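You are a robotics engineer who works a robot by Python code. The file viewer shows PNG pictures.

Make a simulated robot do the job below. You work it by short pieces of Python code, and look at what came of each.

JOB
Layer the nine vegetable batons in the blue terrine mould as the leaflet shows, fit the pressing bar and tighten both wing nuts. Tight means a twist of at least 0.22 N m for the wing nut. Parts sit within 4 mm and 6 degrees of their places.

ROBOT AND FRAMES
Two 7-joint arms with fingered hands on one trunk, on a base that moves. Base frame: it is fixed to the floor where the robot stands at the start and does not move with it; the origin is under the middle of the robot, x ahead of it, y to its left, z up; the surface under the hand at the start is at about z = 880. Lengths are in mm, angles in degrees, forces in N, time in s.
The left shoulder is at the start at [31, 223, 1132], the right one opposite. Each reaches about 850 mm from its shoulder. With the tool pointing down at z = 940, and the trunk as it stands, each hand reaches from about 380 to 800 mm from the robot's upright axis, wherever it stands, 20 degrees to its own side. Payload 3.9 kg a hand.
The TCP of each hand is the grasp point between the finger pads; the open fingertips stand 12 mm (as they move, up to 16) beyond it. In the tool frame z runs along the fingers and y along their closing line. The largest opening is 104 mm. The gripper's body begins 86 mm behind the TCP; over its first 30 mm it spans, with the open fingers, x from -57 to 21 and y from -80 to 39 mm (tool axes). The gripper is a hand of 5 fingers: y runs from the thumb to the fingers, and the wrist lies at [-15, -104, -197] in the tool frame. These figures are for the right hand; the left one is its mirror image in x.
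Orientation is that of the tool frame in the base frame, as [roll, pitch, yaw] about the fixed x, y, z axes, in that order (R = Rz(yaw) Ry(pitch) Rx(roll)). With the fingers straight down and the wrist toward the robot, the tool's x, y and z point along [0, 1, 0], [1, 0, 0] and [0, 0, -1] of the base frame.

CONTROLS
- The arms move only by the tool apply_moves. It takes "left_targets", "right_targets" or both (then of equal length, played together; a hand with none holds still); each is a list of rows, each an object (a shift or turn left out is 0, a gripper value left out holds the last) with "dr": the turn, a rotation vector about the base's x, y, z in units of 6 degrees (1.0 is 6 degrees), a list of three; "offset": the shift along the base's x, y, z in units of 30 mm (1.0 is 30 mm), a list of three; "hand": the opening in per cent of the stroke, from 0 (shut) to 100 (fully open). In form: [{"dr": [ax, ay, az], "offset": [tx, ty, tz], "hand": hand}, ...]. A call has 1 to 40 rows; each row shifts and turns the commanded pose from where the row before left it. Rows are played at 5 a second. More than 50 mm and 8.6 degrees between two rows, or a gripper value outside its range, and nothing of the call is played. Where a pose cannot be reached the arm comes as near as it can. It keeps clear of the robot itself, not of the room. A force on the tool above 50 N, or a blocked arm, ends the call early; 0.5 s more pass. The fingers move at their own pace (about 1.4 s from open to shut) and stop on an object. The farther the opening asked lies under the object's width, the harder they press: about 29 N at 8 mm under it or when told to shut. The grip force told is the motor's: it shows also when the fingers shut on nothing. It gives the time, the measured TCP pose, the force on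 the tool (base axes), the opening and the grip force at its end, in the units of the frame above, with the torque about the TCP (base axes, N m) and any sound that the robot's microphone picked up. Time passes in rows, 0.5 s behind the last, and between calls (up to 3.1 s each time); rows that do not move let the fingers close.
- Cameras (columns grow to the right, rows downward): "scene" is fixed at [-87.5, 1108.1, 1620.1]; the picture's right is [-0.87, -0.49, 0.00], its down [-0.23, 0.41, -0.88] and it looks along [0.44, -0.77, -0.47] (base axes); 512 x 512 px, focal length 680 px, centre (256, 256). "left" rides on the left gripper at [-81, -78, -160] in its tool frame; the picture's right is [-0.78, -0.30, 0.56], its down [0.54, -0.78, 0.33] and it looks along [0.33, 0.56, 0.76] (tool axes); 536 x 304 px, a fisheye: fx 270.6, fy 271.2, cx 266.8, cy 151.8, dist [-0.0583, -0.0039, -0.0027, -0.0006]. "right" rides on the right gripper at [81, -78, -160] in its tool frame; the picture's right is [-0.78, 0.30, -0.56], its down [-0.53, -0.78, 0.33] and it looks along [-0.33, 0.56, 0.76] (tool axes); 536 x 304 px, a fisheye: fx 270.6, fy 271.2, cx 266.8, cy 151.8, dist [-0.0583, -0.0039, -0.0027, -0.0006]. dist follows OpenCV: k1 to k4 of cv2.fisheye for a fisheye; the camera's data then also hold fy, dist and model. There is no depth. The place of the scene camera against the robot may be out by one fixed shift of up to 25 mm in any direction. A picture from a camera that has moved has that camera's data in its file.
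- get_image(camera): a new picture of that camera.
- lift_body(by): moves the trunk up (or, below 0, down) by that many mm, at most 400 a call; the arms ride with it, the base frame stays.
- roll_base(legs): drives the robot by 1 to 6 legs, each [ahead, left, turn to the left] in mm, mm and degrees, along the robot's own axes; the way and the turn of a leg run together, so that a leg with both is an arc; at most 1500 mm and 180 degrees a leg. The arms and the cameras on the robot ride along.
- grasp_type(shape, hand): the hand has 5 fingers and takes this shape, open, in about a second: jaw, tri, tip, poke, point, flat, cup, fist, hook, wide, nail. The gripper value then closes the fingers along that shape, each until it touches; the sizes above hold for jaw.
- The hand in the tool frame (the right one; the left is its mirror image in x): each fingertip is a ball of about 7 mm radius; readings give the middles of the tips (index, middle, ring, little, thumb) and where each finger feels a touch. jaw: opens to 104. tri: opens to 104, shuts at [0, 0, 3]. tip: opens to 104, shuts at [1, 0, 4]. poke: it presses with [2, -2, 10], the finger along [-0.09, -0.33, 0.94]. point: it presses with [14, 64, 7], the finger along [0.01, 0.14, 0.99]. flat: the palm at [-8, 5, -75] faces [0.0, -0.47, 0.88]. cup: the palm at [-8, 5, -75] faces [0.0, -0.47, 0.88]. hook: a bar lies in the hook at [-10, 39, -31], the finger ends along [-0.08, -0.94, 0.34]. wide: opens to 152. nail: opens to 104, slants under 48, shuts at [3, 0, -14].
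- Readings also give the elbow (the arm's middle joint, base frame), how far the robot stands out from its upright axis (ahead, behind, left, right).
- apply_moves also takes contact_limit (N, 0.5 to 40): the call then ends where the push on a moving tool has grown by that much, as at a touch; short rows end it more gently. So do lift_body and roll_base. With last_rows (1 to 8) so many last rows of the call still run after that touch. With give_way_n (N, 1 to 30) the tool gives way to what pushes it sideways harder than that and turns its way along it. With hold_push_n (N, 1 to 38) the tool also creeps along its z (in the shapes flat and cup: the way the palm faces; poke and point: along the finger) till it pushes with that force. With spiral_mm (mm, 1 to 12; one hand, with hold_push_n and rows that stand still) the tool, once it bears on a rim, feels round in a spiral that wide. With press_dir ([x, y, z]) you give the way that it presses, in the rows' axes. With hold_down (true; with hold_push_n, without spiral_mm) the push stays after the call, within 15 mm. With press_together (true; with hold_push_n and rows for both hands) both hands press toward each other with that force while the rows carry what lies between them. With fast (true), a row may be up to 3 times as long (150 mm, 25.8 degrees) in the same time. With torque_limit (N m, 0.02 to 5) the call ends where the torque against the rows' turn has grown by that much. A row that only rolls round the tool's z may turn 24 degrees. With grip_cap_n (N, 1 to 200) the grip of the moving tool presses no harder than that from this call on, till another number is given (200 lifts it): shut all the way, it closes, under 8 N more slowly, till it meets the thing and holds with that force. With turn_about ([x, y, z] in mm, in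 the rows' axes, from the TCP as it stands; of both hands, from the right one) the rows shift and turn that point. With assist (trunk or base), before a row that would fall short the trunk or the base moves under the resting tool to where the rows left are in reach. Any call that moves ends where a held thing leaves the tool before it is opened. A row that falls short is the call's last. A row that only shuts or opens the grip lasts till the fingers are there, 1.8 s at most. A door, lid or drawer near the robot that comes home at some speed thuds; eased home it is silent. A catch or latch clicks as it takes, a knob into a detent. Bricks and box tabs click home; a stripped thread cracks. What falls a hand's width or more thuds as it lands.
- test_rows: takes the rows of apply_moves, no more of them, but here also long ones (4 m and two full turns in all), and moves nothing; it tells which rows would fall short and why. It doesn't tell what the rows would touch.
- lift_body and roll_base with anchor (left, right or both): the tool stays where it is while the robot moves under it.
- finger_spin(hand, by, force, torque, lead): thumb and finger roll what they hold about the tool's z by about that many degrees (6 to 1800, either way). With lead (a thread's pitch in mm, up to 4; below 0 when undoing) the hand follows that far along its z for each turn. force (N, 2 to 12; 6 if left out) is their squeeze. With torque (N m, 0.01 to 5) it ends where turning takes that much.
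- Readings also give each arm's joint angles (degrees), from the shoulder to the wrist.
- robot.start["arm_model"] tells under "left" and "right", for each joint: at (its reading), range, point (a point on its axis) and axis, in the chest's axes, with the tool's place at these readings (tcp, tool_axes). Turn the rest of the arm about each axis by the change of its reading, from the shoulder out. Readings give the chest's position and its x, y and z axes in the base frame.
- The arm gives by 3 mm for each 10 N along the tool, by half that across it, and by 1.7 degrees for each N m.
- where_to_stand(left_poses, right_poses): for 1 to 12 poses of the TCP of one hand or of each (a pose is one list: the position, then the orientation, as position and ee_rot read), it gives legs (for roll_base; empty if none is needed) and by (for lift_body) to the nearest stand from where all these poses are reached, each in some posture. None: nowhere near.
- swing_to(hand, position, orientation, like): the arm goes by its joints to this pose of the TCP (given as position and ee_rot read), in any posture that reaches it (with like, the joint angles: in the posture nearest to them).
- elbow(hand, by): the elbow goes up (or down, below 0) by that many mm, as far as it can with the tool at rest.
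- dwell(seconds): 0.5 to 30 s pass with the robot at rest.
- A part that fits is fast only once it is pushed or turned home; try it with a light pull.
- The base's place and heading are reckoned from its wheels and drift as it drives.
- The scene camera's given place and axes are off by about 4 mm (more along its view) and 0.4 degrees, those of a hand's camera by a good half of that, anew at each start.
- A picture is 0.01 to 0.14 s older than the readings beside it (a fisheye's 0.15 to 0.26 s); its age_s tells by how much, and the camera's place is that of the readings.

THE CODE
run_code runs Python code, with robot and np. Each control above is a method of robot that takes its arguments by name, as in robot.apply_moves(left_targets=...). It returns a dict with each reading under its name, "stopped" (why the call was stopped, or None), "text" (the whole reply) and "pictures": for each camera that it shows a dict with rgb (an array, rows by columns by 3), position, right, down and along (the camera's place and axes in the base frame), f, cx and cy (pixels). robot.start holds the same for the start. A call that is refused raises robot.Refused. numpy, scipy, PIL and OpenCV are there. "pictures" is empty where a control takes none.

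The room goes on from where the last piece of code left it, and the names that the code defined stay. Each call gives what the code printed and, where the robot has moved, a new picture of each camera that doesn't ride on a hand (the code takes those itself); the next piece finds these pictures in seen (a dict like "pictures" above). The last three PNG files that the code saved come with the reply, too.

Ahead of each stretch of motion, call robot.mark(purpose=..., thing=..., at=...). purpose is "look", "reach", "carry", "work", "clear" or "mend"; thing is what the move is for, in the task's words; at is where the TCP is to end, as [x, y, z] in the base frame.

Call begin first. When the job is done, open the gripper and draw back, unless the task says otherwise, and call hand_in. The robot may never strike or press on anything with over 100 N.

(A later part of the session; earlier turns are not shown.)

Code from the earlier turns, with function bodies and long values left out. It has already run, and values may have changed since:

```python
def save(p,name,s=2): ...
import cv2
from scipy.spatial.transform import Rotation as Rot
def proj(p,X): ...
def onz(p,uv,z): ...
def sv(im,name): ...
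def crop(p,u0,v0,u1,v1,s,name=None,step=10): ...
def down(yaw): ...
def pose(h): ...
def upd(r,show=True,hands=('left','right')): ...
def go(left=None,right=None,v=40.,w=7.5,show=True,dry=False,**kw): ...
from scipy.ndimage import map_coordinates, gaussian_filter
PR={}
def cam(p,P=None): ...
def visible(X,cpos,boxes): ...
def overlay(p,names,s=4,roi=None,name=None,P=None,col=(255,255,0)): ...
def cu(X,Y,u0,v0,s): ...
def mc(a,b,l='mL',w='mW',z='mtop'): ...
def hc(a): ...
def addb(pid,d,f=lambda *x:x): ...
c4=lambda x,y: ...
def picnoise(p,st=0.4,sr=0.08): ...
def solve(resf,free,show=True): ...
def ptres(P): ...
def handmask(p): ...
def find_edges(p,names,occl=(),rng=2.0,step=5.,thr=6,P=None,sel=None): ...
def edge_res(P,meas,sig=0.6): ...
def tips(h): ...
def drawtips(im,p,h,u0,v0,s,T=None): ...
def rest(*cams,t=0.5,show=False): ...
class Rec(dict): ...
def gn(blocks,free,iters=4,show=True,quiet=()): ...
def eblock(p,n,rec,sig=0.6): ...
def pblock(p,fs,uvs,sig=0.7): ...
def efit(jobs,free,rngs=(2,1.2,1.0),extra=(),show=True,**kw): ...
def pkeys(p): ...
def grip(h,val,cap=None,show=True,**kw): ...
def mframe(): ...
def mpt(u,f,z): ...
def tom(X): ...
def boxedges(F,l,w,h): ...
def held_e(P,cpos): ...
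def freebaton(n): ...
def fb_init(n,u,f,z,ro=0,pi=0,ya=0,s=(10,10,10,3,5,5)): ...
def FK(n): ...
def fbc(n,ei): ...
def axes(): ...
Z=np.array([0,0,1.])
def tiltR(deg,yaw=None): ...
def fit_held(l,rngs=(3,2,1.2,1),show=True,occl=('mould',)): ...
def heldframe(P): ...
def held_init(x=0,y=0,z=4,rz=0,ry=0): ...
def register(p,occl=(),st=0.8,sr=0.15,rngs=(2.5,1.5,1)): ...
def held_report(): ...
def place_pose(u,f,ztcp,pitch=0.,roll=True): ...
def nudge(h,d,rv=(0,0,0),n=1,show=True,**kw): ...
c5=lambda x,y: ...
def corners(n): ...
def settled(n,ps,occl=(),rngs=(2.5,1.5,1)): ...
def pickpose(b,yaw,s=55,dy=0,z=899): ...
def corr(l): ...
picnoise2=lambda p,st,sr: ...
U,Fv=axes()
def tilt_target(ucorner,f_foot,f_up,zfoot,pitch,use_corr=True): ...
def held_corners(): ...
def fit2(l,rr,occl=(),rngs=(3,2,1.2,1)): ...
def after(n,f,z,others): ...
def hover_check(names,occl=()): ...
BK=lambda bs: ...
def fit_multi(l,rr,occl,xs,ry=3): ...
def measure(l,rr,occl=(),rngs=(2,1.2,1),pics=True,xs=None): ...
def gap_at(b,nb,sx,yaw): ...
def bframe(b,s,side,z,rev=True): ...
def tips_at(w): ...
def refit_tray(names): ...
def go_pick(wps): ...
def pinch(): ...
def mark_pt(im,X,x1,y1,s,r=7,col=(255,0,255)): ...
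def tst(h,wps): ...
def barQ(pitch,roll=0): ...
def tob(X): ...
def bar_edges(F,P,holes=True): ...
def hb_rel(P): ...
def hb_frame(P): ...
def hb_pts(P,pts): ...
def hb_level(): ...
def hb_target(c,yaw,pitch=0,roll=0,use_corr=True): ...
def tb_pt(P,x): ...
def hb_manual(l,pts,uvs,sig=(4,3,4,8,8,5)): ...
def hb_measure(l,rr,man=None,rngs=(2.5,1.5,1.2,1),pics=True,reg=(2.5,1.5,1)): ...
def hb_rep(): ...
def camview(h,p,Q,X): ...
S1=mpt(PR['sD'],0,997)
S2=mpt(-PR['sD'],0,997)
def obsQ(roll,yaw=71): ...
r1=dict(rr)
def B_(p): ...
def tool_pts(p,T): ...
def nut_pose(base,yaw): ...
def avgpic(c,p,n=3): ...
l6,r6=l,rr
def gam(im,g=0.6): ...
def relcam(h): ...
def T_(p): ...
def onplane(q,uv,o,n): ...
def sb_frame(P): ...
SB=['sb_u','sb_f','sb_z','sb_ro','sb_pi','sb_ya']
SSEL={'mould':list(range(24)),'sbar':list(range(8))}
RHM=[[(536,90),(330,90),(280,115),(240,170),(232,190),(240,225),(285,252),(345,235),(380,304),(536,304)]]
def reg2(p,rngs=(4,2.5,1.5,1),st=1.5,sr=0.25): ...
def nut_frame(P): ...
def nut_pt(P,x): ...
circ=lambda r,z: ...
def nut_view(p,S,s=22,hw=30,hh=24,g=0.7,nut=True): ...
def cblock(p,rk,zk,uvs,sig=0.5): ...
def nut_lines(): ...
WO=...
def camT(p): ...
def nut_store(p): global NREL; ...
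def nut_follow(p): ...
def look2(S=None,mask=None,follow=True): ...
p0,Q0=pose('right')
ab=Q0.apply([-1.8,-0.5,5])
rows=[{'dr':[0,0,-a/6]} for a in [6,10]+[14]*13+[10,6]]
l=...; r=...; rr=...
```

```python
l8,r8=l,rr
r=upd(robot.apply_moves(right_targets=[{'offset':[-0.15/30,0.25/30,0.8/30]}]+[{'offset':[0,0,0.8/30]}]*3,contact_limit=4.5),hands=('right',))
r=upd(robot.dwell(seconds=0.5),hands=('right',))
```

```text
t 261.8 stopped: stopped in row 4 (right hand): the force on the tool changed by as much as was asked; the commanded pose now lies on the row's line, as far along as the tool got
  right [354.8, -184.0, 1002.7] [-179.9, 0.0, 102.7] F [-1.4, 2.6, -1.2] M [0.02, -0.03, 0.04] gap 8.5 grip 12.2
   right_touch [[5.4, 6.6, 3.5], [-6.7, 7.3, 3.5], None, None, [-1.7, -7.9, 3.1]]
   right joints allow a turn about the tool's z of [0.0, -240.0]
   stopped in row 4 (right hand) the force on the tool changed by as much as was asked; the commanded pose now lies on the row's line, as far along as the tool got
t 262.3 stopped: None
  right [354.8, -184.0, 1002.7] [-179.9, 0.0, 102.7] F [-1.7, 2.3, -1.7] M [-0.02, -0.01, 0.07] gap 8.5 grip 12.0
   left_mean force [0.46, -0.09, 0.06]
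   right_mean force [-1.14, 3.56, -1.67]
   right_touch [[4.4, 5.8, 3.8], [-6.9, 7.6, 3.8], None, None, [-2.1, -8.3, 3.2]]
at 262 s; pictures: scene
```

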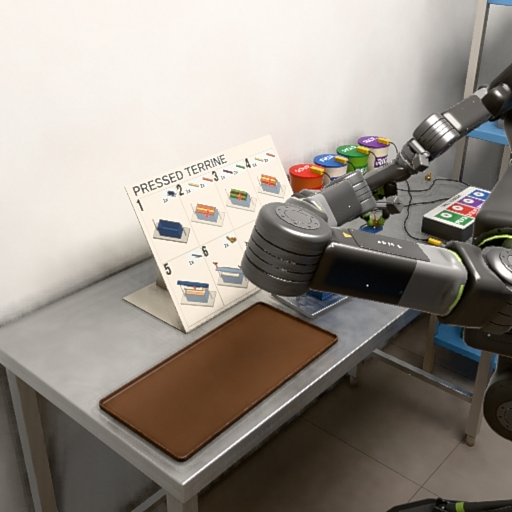

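```python
p0,Q0=pose('right')
axis=p0+Q0.apply([-1.8,-0.5,0])+np.array([0.3,-0.7,0]); base_z=p0[2]-10.7-0.6   # nut axis and base in the hand's readings
print(axis,base_z)
r=upd(robot.apply_moves(right_targets=[{'hand':46}]),hands=('right',))
TH=np.array([0,-31.3,3.2])
def thumb_pose(phi,rho,z,yaw,c=None):
    c=axis if c is None else c; Q=down(yaw); return np.array([c[0]+rho*np.cos(np.radians(phi)),c[1]+rho*np.sin(np.radians(phi)),z])-Q.apply(TH),Q
w=[thumb_pose(200,25,base_z+12,122),thumb_pose(195,19.5,base_z+13.5,145)]
print(tst('right',w+[thumb_pose(195-45*i,20,base_z+10,145) for i in range(1,9)])[:200])
r=go(right=w,v=20,w=8); print(r['right_fingertips'],r['right_joint angles'])
l,rr=look2(follow=False)
```

```text
[ 355.01 -186.57 1002.7 ] 991.4
t 264.2 stopped: None
  right [354.9, -183.5, 1003.9] [-179.9, -0.1, 102.8] F [-1.2, -0.1, -0.5] M [0.01, -0.03, -0.01] gap 48.0 grip 0.1
   left_mean force [-0.04, -0.11, 0.11]
   right_mean force [-0.32, 1.04, -0.23]
   right joints allow a turn about the tool's z of [0.0, -240.0]
every row is in reach
right fingertips at the last pose, as now bent (base frame): [[364.0, -136.0, 999.0], [378.0, -146.0, 999.0], [369.0, -187.0, 1059.0], [379.0, -195.0, 1065.0], [335.0, -193.0, 10
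t 265.9 stopped: None
  right [354.1, -167.3, 1006.8] [179.6, 0.2, 144.9] F [0.5, 1.0, -0.7] M [0.0, 0.01, -0.02] gap 48.0 grip 0.1
   right joints allow a turn about the tool's z of [40.0, -200.0]
[[8.6, 31.2, 3.6], [-7.1, 31.0, 4.2], [-25.8, -7.1, -55.2], [-37.3, -7.7, -62.0], [0.6, -31.7, 3.6]] [126.2, 68.9, -110.1, 133.8, 98.6, -52.7, 10.1]
t 266.5 stopped: None
  left [416.5, 25.9, 1036.0] [160.7, -10.4, 43.8] F [0.5, 0.4, -0.6] M [0.03, 0.01, -0.02] gap 43.4 grip 0.0
  right [353.9, -167.3, 1006.6] [179.6, 0.1, 144.8] F [-0.2, 0.6, 0.7] M [-0.02, 0.02, 0.02] gap 48.0 grip 0.1
   left_mean force [0.2, 0.31, 0.44]
   right_mean force [0.27, -0.01, -0.01]
 reg left [-1.15 -1.13  0.3  -0.08  0.25 -0.18]
 reg right [-1.99  1.22 -1.19  0.09  0.49 -0.17]
at 267 s; pictures: scene, a.png
```

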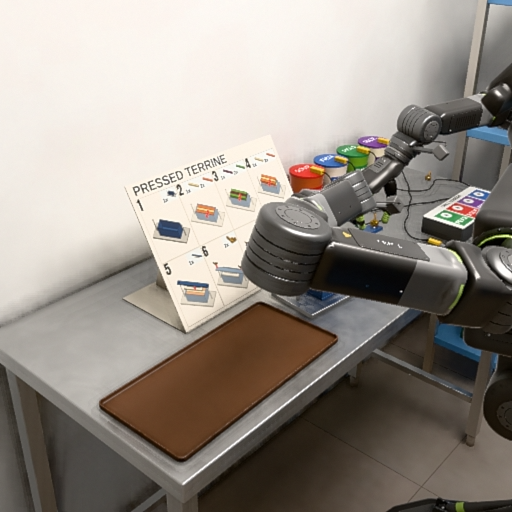

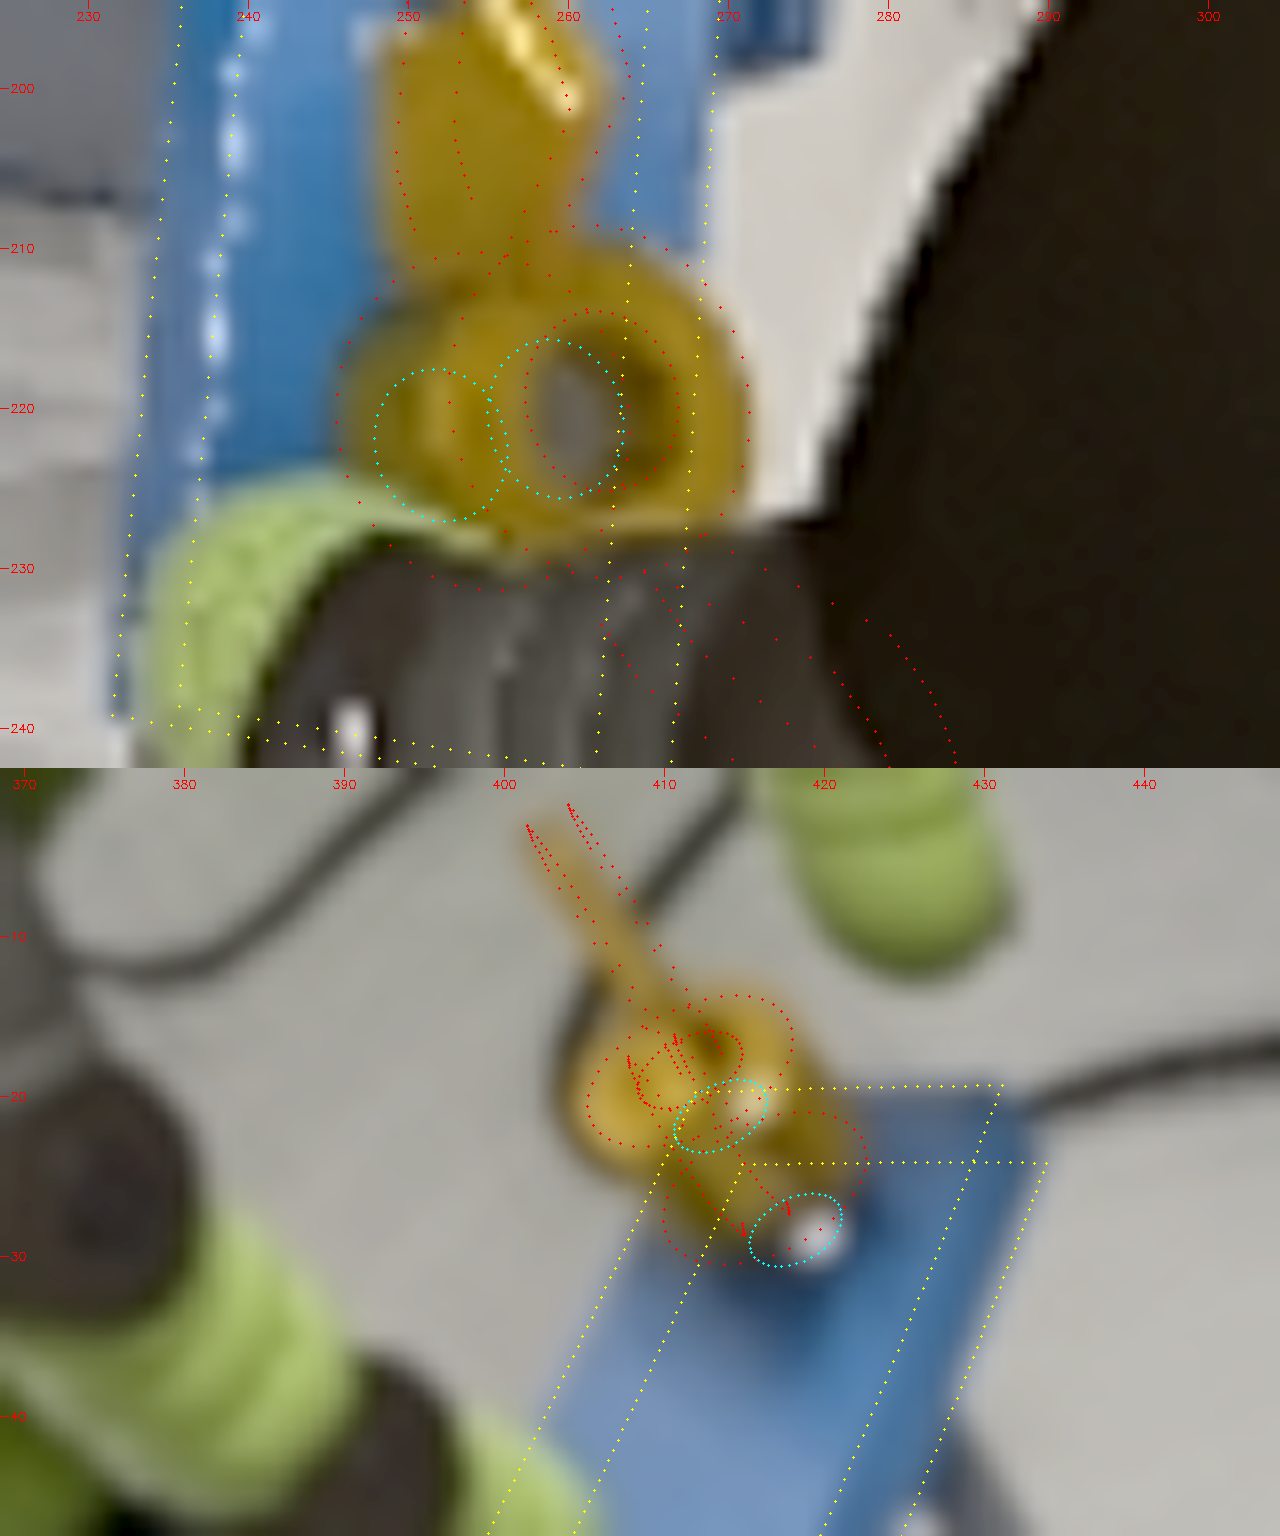

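```python
def true_tool(p):
    c,A=camT(p); q=cam(T_(p)); A0=np.stack([q['right'],q['down'],q['along']],1); M=A@A0.T
    return c-M@q['position'],Rot.from_matrix(M)
def nut_sil(q,u0,v0,w,h,ss=4):
    im=np.zeros((h*ss,w*ss),np.uint8)
    parts=[np.vstack([circ(PR['Rh'],0),circ(PR['Rh'],PR['Hh'])])]+[np.vstack([np.stack([sg*WO[:,0],y+0*WO[:,0],WO[:,1]],1) for y in(-1.6,1.6)]) for sg in(1,-1)]
    for X in parts:
        uv=(proj(q,nut_pt(PR,X))-[u0,v0]+0.5)*ss-0.5
        cv2.fillConvexPoly(im,(cv2.convexHull(uv.astype(np.float32))*16).round().astype(np.int32),255,shift=4)
    hole=np.zeros_like(im); uv=(proj(q,nut_pt(PR,circ(PR['ri']+0.5,PR['Hh'])))-[u0,v0]+0.5)*ss-0.5
    cv2.fillConvexPoly(hole,(cv2.convexHull(uv.astype(np.float32))*16).round().astype(np.int32),255,shift=4)
    f=lambda x: cv2.resize(x,(w,h),interpolation=cv2.INTER_AREA)/255.
    return gaussian_filter(f(im),0.7),f(hole)>0
def nut_data(p,S,hw=42):
    q=cam(p); c=proj(q,S+[0,0,6]); H,W=p['rgb'].shape[:2]; u0=int(np.clip(c[0]-hw,0,W-2*hw)); v0=int(np.clip(c[1]-hw,0,H-2*hw))
    a=p['rgb'][v0:v0+2*hw,u0:u0+2*hw].astype(float); R_,G_,B_c=a[...,0],a[...,1],a[...,2]
    y=(R_-B_c)/(R_+B_c+10); al=np.clip((y-0.05)/0.45,0,1)
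    green=(G_>R_*0.97)&(G_>B_c*1.18); dark=a.max(2)<45
    wt=~cv2.dilate((green|dark).astype(np.uint8),np.ones((3,3),np.uint8)).astype(bool)
    return q,u0,v0,2*hw,al,wt
def nut_fit(ps,S,z0,a0=None,free=('n_z','n_a')):
    from scipy.optimize import minimize
    t=tom(S); PR['n_u'],PR['n_f'],PR['n_rx'],PR['n_ry'],PR['n_z']=t[0],t[1],0,0,z0
    D=[nut_data(p,S) for p in ps]
    def cost(D=D):
        c=0
        for q,u0,v0,n,al,wt in D:
            m,hole=nut_sil(q,u0,v0,n,n); c+=(((m-al)**2)*wt*~hole).sum()
        return c
    if a0 is None:
        cs=[]
        for a in range(0,180,6): PR['n_a']=a; cs.append(cost())
        a0=6*int(np.argmin(cs))
    PR['n_a']=a0; sc={'n_z':1.,'n_a':5.,'n_u':1.,'n_f':1.,'n_rx':3.,'n_ry':3.}; x0=np.array([PR[k] for k in free],float); s_=np.array([sc[k] for k in free])
    def f(x,D=D):
        for k,v in zip(free,x0+x*s_): PR[k]=float(v)
        return cost(D)
    sim=np.vstack([np.zeros(len(free)),np.eye(len(free))]); each=[]
    for d in D if len(D)>1 else []:
        o=minimize(f,np.zeros(len(free)),args=([d],),method='Nelder-Mead',options=dict(initial_simplex=sim,xatol=0.03,fatol=0.02)); each.append((x0+o.x*s_).round(2))
    o=minimize(f,np.zeros(len(free)),method='Nelder-Mead',options=dict(initial_simplex=sim,xatol=0.03,fatol=0.02)); f(o.x)
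    print(' nut',{k:round(PR[k],2) for k in free},'each',each)
def thumb_rel(rr,S):
    p,Q=true_tool(rr); t=p+Q.apply(TH)-S; print(' thumb rho %.1f phi %.0f z %.1f'%(np.hypot(*t[:2]),np.degrees(np.arctan2(t[1],t[0])),t[2]+S[2]),'tool minus reading',(p-rr['tcp'][0]).round(1)); return t
nut_fit([l,rr],S2,991.3); t=thumb_rel(rr,S2)
sv(np.vstack([nut_view(rr,S2,s=14,hw=42,hh=32),nut_view(l,S2,s=14,hw=42,hh=22)]),'a.png')
```

```text
nut {'n_z': 991.42, 'n_a': 112.47} each [array([992.83, 109.14]), array([991.  , 111.75])]
 thumb rho 21.3 phi -159 z 1004.8 tool minus reading [ 1.  -0.6  1.7]
at 267 s; pictures: a.png
```

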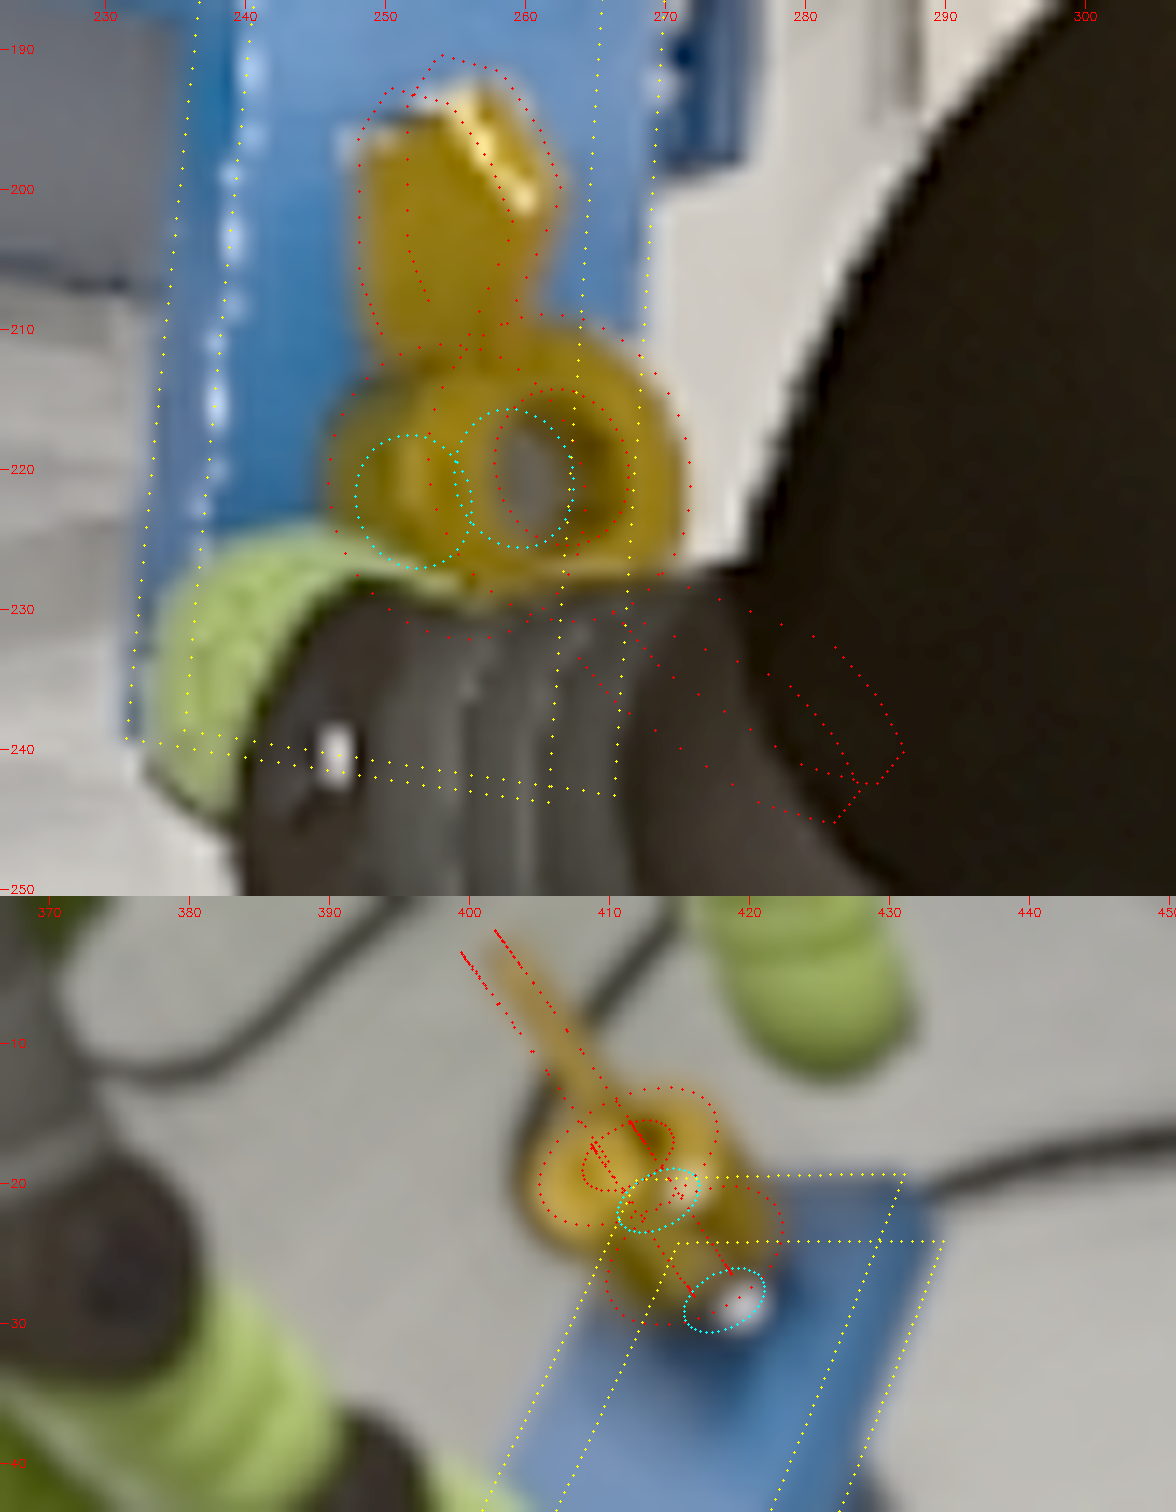

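```python
def circle_rows(t,deg,rho,dz,step=36.):
    r0=np.hypot(*t[:2]); f0=np.degrees(np.arctan2(t[1],t[0]))
    n=int(np.ceil(deg/step))+1; wts=np.ones(n); wts[0]=0.6; wts[-1]=0.4; a=np.cumsum(wts)/wts.sum()*deg
    prev=np.array([t[0],t[1],0.]); rows=[]
    for i,x in enumerate(a):
        rr_=rho if i>0 else (rho+r0)/2
        if i==n-1: rr_=rho-0.7
        p=np.array([rr_*np.cos(np.radians(f0-x)),rr_*np.sin(np.radians(f0-x)),-dz*x/deg]); rows.append({'offset':[float(v) for v in (p-prev)/30]}); prev=p
    return rows
robot.mark(purpose='work',thing='wing nut',at=list(pose('right')[0]+[0,0,-3]))
r=upd(robot.apply_moves(right_targets=circle_rows(t,720,19.8,3.0)),hands=('right',))
l,rr=look2(follow=False); nut_fit([l,rr],S2,989); t=thumb_rel(rr,S2)
sv(np.vstack([nut_view(rr,S2,s=14,hw=42,hh=32),nut_view(l,S2,s=14,hw=42,hh=22)]),'a.png')
```

```text
t 271.2 stopped: None
  right [356.0, -166.9, 1002.7] [179.7, 0.2, 144.9] F [1.1, -1.0, -0.2] M [-0.01, 0.0, 0.07] gap 50.2 grip 0.1
   right_touch [None, None, None, None, [4.4, -30.5, 2.5]]
   right joints allow a turn about the tool's z of [40.0, -200.0]
t 271.8 stopped: None
  left [416.5, 25.5, 1035.9] [160.7, -10.5, 43.8] F [-0.5, 0.2, -0.5] M [0.02, -0.02, 0.02] gap 43.4 grip 0.0
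  right [355.7, -166.8, 1002.8] [179.8, 0.1, 144.9] F [0.7, -1.3, 0.7] M [0.0, 0.02, 0.03] gap 48.5 grip 0.1
   left_mean force [0.27, 0.25, 0.13]
   right_mean force [0.61, -2.07, 0.35]
   right_touch [None, None, None, None, [4.6, -27.4, 2.6]]
 reg left [-1.18 -0.73  0.47  0.    0.25 -0.21]
 reg right [-2.03  0.13 -0.84  0.08  0.51 -0.17]
 nut {'n_z': 988.66, 'n_a': 175.19} each [array([989.07, 174.04]), array([988.05, 176.45])]
 thumb rho 19.6 phi -160 z 1001.4 tool minus reading [ 0.7 -0.2  2. ]
at 272 s; pictures: scene, a.png
```

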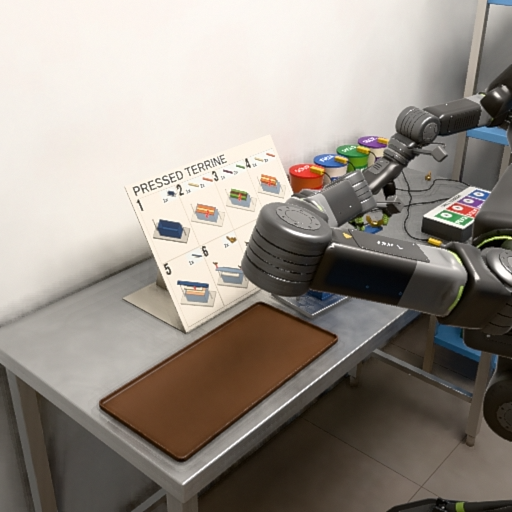

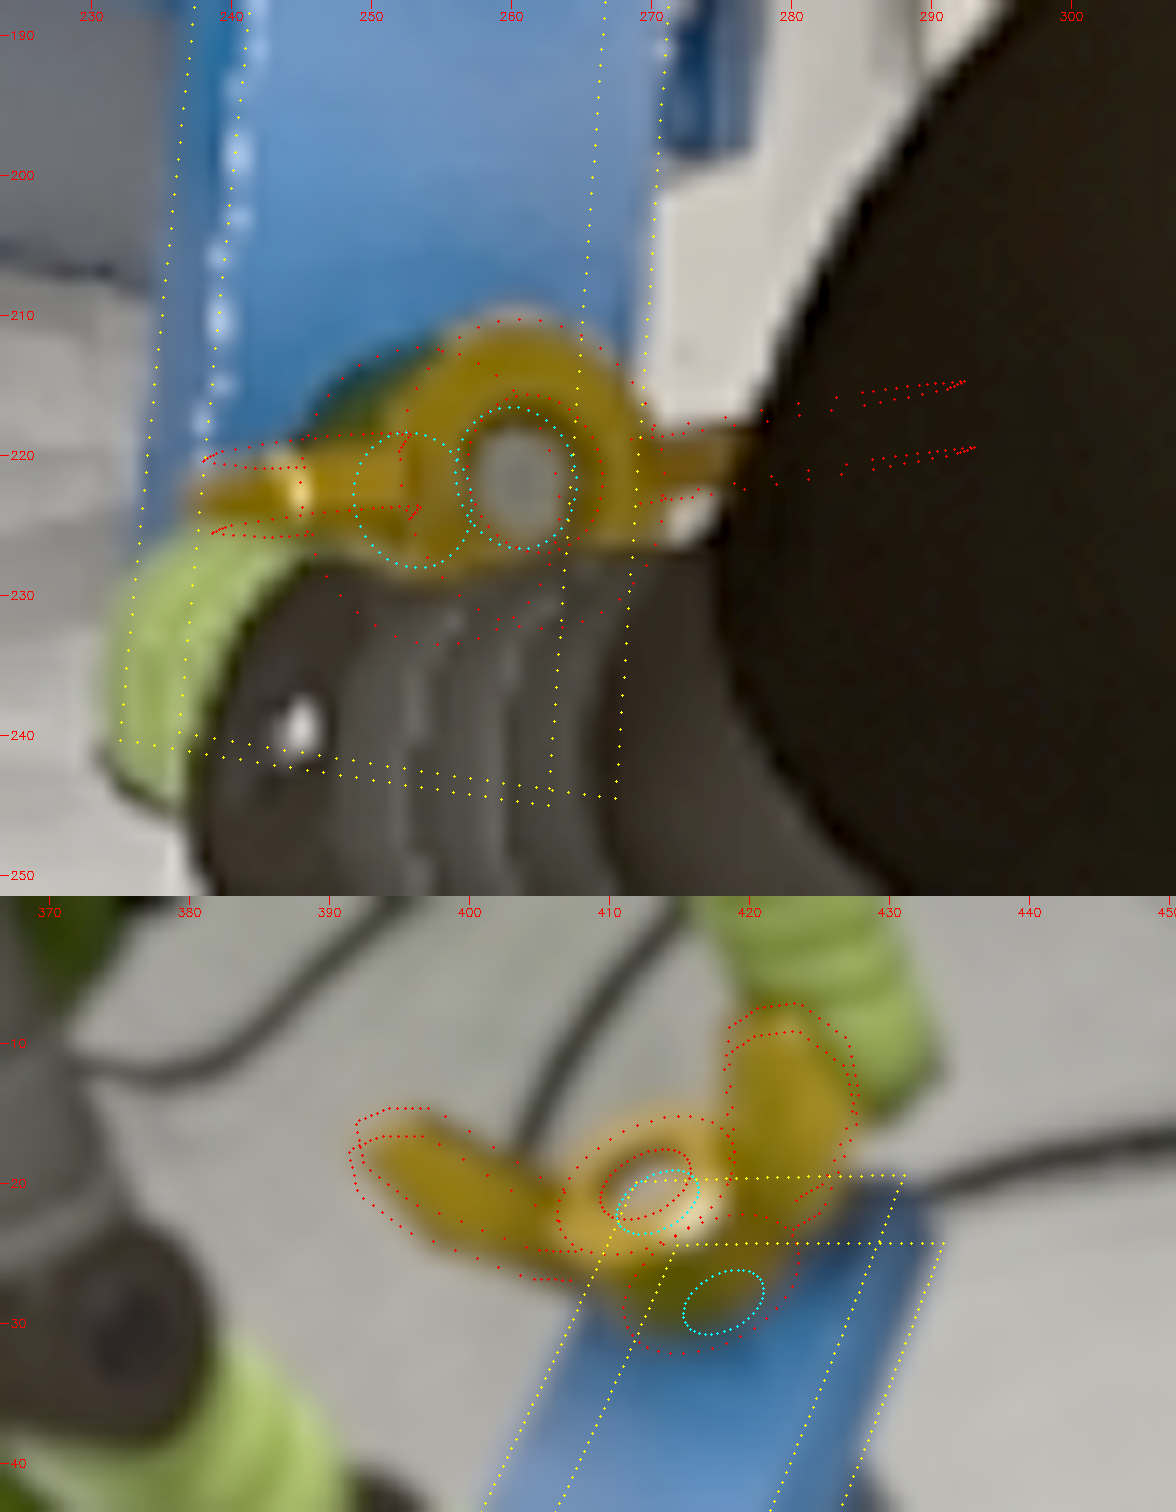

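```python
r=upd(robot.apply_moves(right_targets=circle_rows(t,360,19.8,1.2)),hands=('right',))
l,rr=look2(follow=False); nut_fit([l,rr],S2,987,175); t=thumb_rel(rr,S2)
sv(np.vstack([nut_view(rr,S2,s=14,hw=42,hh=32),nut_view(l,S2,s=14,hw=42,hh=22)]),'a.png')
efit([(p,['sbar']) for p in(l,rr)],SB,rngs=(1.5,1),sel=SSEL,step=3.)
```

```text
t 274.8 stopped: None
  right [355.4, -166.5, 1002.9] [179.7, 0.2, 144.9] F [1.1, -2.5, 0.6] M [0.0, 0.0, 0.07] gap 50.7 grip 0.0
   right_touch [None, None, None, None, [3.4, -31.1, 3.6]]
   right joints allow a turn about the tool's z of [40.0, -200.0]
t 275.4 stopped: None
  left [416.4, 25.5, 1036.0] [160.7, -10.5, 43.8] F [-0.4, -0.3, -0.1] M [0.0, 0.0, 0.01] gap 43.4 grip 0.0
  right [354.9, -166.7, 1002.9] [179.8, 0.1, 144.9] F [-0.1, -2.0, 0.4] M [-0.01, 0.01, 0.05] gap 48.4 grip 0.1
   left_mean force [0.01, -0.01, 0.22]
   right_mean force [0.69, -2.29, 0.52]
   right_touch [None, None, None, None, [5.7, -27.0, 2.0]]
 reg left [-1.05 -0.51  0.65  0.04  0.22 -0.21]
 reg right [-2.13  1.52 -0.51  0.05  0.57 -0.13]
 nut {'n_z': 987.74, 'n_a': 175.93} each [array([987.83, 173.96]), array([987.11, 176.69])]
 thumb rho 19.4 phi -160 z 1000.6 tool minus reading [ 1.7 -0.2  1.1]
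n 422 med 0.203 sb_u=0.23±0.26 sb_f=0.68±0.12 sb_z=986.82±0.15 sb_ro=-0.82±0.22 sb_pi=-0.03±0.10 sb_ya=-0.06±0.08
at 276 s; pictures: scene, a.png
```

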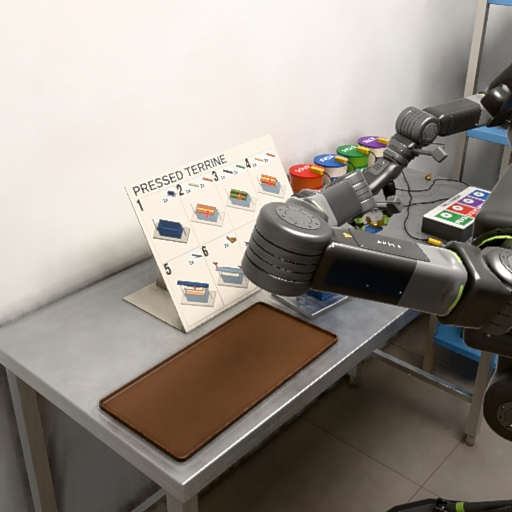

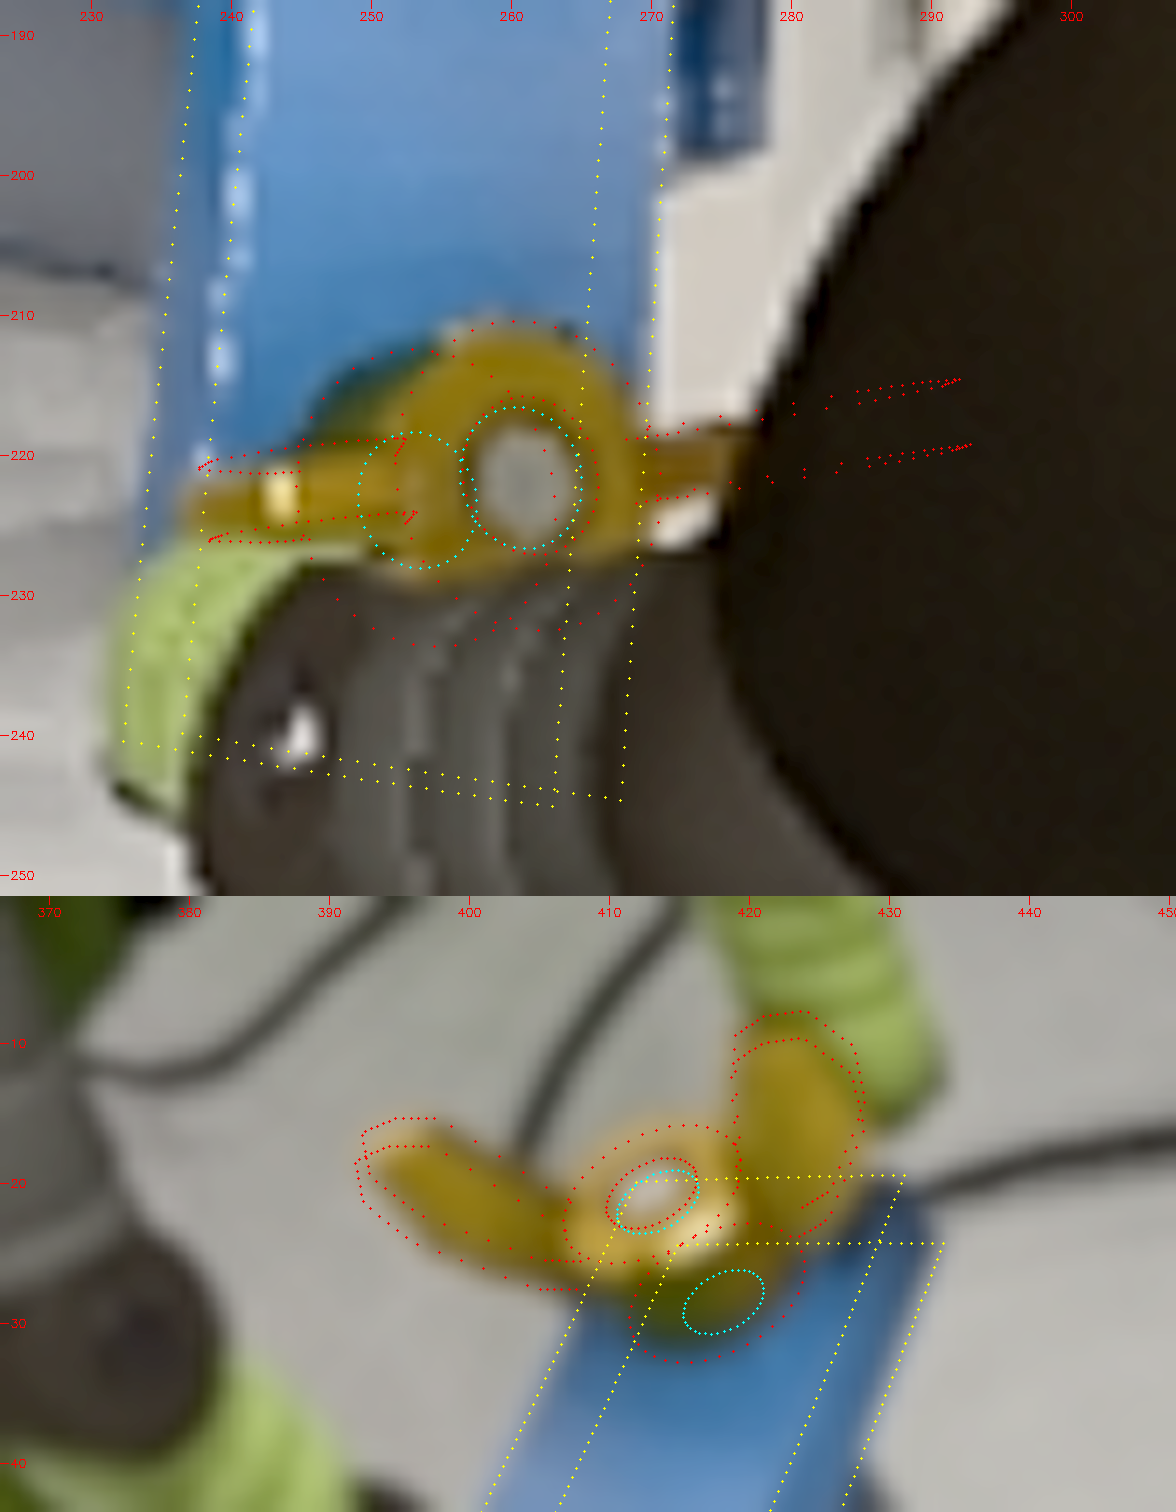

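```python
r=upd(robot.apply_moves(right_targets=circle_rows(t,245,19.5,0.3,step=25),contact_limit=7),hands=('right',))
l,rr=look2(follow=False); nut_fit([l,rr],S2,986.8); t=thumb_rel(rr,S2)
sv(np.vstack([nut_view(rr,S2,s=14,hw=42,hh=32),nut_view(l,S2,s=14,hw=42,hh=22)]),'a.png')
efit([(p,['sbar']) for p in(l,rr)],SB,rngs=(1.5,1),sel=SSEL,step=3.)
```

```text
t 279.2 stopped: None
  right [387.3, -171.3, 1004.5] [179.8, 0.2, 144.9] F [2.2, 1.7, -0.5] M [-0.01, -0.04, 0.0] gap 47.9 grip 0.1
   right_touch [None, None, None, None, [3.7, -41.0, -2.7]]
   right joints allow a turn about the tool's z of [180.0, -190.0]
t 279.9 stopped: None
  left [416.9, 26.7, 1038.0] [160.7, -10.4, 43.8] F [0.5, 0.5, -0.3] M [-0.02, 0.04, -0.08] gap 43.4 grip 0.0
  right [387.5, -171.5, 1004.5] [179.8, 0.2, 144.9] F [1.8, 1.5, 1.4] M [-0.05, 0.01, 0.04] gap 48.3 grip 0.1
   left_mean force [-0.06, -0.06, 0.18]
   right_mean force [1.92, 1.32, 0.3]
   right_touch [None, None, None, None, [3.8, -40.9, -2.4]]
 reg left [-1.83 -0.02  0.35 -0.02  0.32 -0.09]
 reg right [-0.87  1.6   0.21  0.29  0.28  0.02]
 nut {'n_z': 986.65, 'n_a': 105.29} each [array([988.17, 106.5 ]), array([986.23, 104.75])]
 thumb rho 19.3 phi -38 z 1000.2 tool minus reading [ 2.6 -0.6 -1. ]
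n 495 med 0.198 sb_u=0.04±0.13 sb_f=0.60±0.07 sb_z=986.91±0.10 sb_ro=-0.77±0.21 sb_pi=-0.09±0.07 sb_ya=-0.13±0.05
at 280 s; pictures: scene, a.png
```

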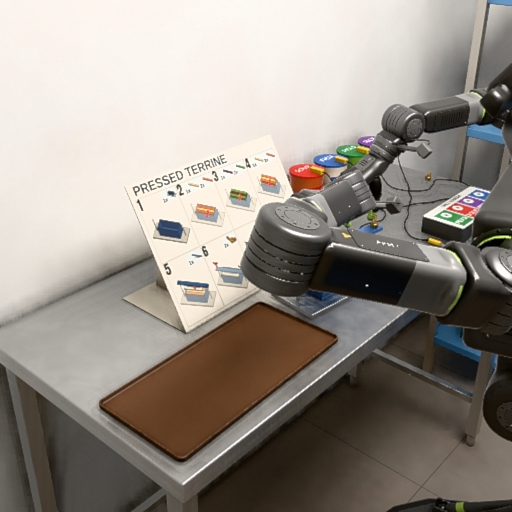

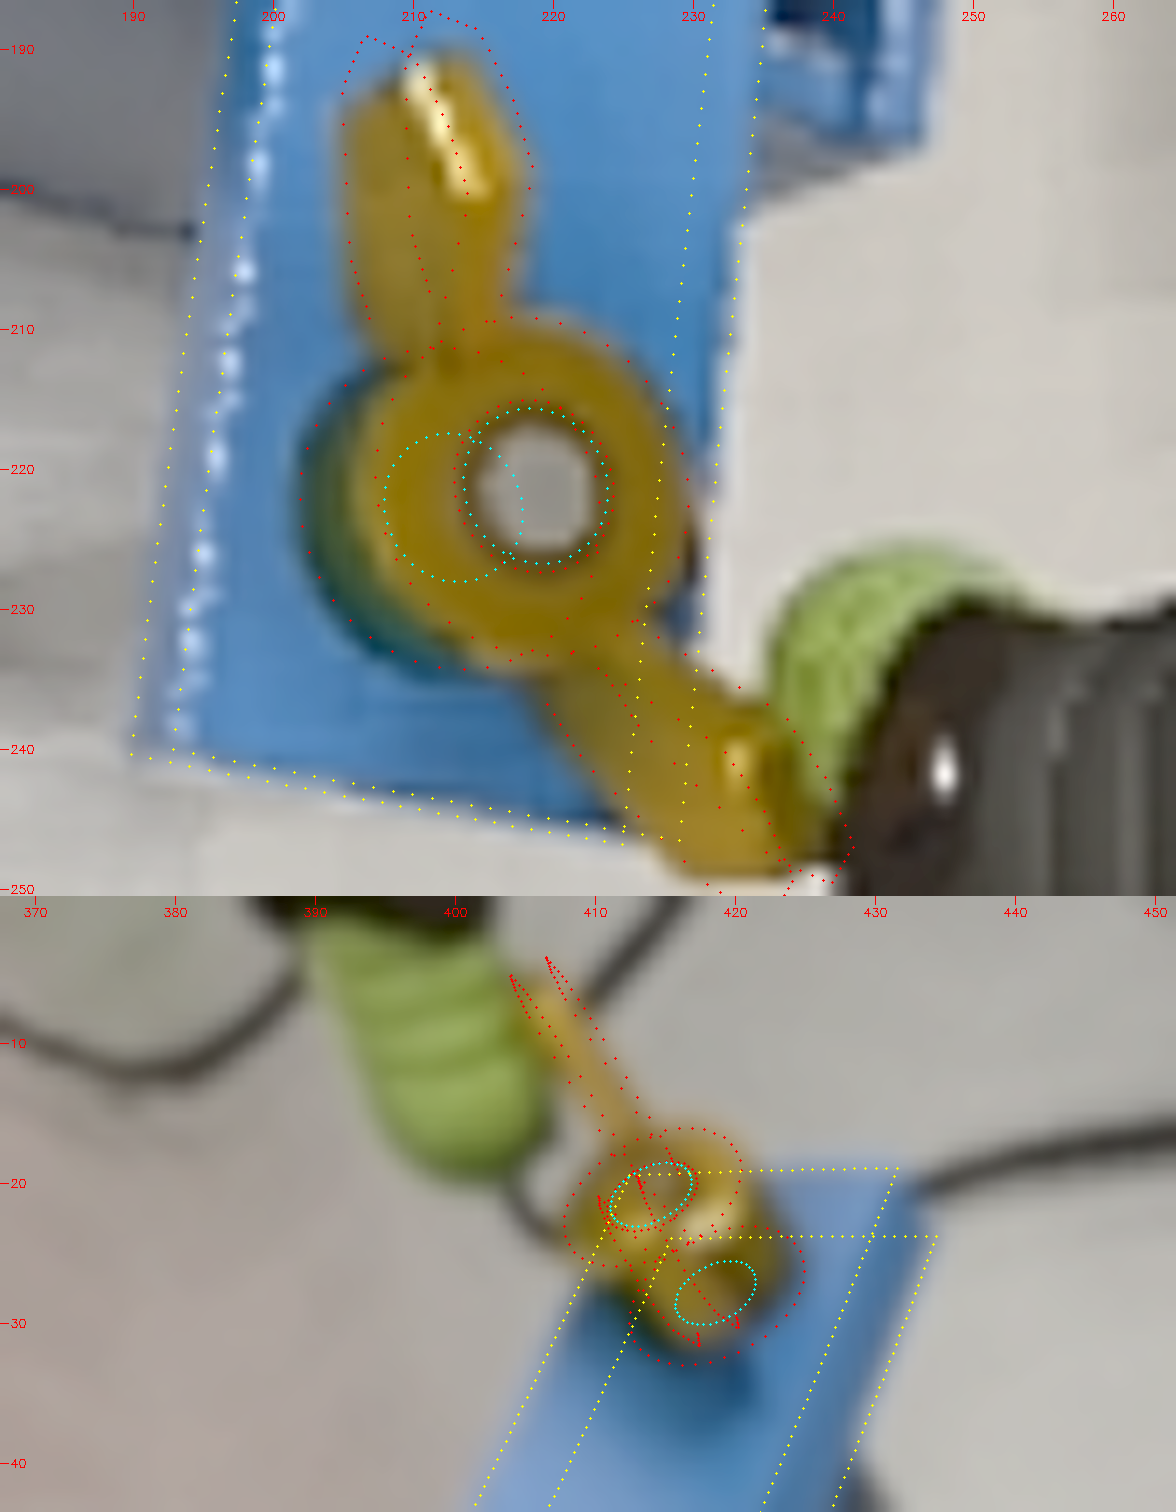

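```python
nutA=dict(a=PR['n_a'],z=PR['n_z'])
N1=np.array([404.4,-782.4,881.])
for y in(90,84,78): print(y,tst('right',[([390,-480,1050],down(115)),(N1+[0,0,60],down(y)),(N1+[0,0,10],down(y))])[:160].replace('\n',' '))
Qo1=Rot.from_rotvec(U*np.radians(-22))*down(47); po1=mpt(105+229,-10,1040)
print(camview('left',po1,Qo1,[S1,S1+[0,0,25],S2]),tst('left',[(po1,Qo1)])[:100])
print(onz(cam(B_(r1)),(257.5,128.7),901))
```

```text
90 right hand would fall short: row 3 (row 3: the arm is stretched; short by 40.0 mm and 0.0 degrees; the last pose is in reach with the trunk moved by -50.0 mm; w
84 every row is in reach right fingertips at the last pose, as now bent (base frame): [[436.0, -777.0, 885.0], [435.0, -794.0, 885.0], [395.0, -807.0, 945.0], [393
78 every row is in reach right fingertips at the last pose, as now bent (base frame): [[437.0, -781.0, 885.0], [433.0, -797.0, 885.0], [393.0, -806.0, 945.0], [389
(array([[432.,  28.],
       [420.,   9.],
       [466., -54.]]), array([ 334.,  251., 1149.])) every row is in reach
left fingertips at the last pose, as now bent (base frame): [[508.0, 214.0, 10
[ 402.12 -769.63  901.  ]
at 280 s; pictures: scene
```

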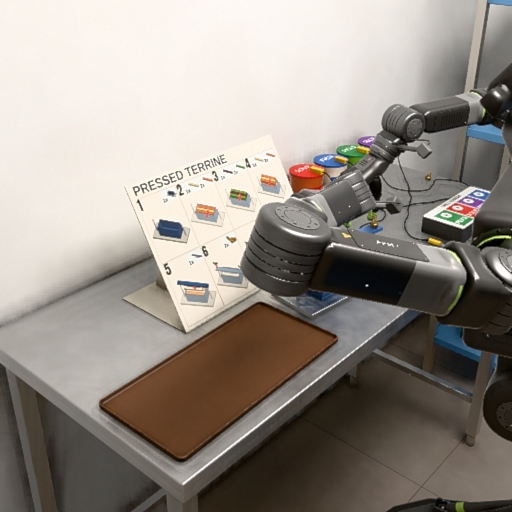

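```python
N1=np.array([403.,-787.,881.])
p0,Q0=pose('right'); pl,Ql=pose('left')
robot.mark(purpose='reach',thing='wing nut',at=list(N1+[0,0,11]))
wr=[(p0+[2,1.5,12],Q0),(p0+[3,-5,40],down(142)),([385,-420,1052],down(115),28),([396,-690,1015],down(86)),(N1+[0,5,70],down(80)),(N1+[0,0,42],down(80))]
wl=[(pl+[5,25,8],Ql),(po1,Qo1)]
go(right=wr,left=wl,v=45,dry=True)
r=go(right=wr,left=wl,v=45); print(r['right_joint angles'],r['right_elbow'],r['left_elbow'])
l,rr=rest('left','right',t=0.6); avgpic('right',rr); r11=rr; l11=l
crop(rr,205,160,305,240,14,'a.png',step=10); save(l,'b.png',3)
```

```text
19 every row is in reach
left fingertips at the last pose, as now bent (base frame): [[508.0, 213.0, 1044.0], [521.0, 226.0, 1047.0], [485.0, 269.0, 1092.0], [490.0, 280.0, 1100.0], [474.0, 259.0, 1026.0]]
right fingertips at the last pose, as now bent (base frame): [[435.0, -784.0, 917.0], [432.0, -801.0, 917.0], [392.0, -811.0, 977.0], [389.0, -823.0, 983.0], [371.0, -783.0, 918.0]]
t 284.4 stopped: None
  left [491.6, 240.2, 1039.1] [159.6, -8.7, 48.6] F [-0.5, -0.5, -0.2] M [0.0, -0.04, -0.01] gap 43.4 grip 0.0
  right [401.9, -787.8, 921.9] [180.0, -0.1, 80.1] F [0.3, -0.4, 0.0] M [-0.01, -0.01, -0.01] gap 29.7 grip 0.2
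   left joints allow a turn about the tool's z of [180.0, -150.0]
   right joints allow a turn about the tool's z of [110.0, 0.0]
[102.0, 77.4, -112.1, 28.0, 130.7, -58.3, -49.4] [118.2, -537.3, 1139.9] [122.6, 536.5, 1181.1]
at 285 s; pictures: scene, a.png, b.png
```

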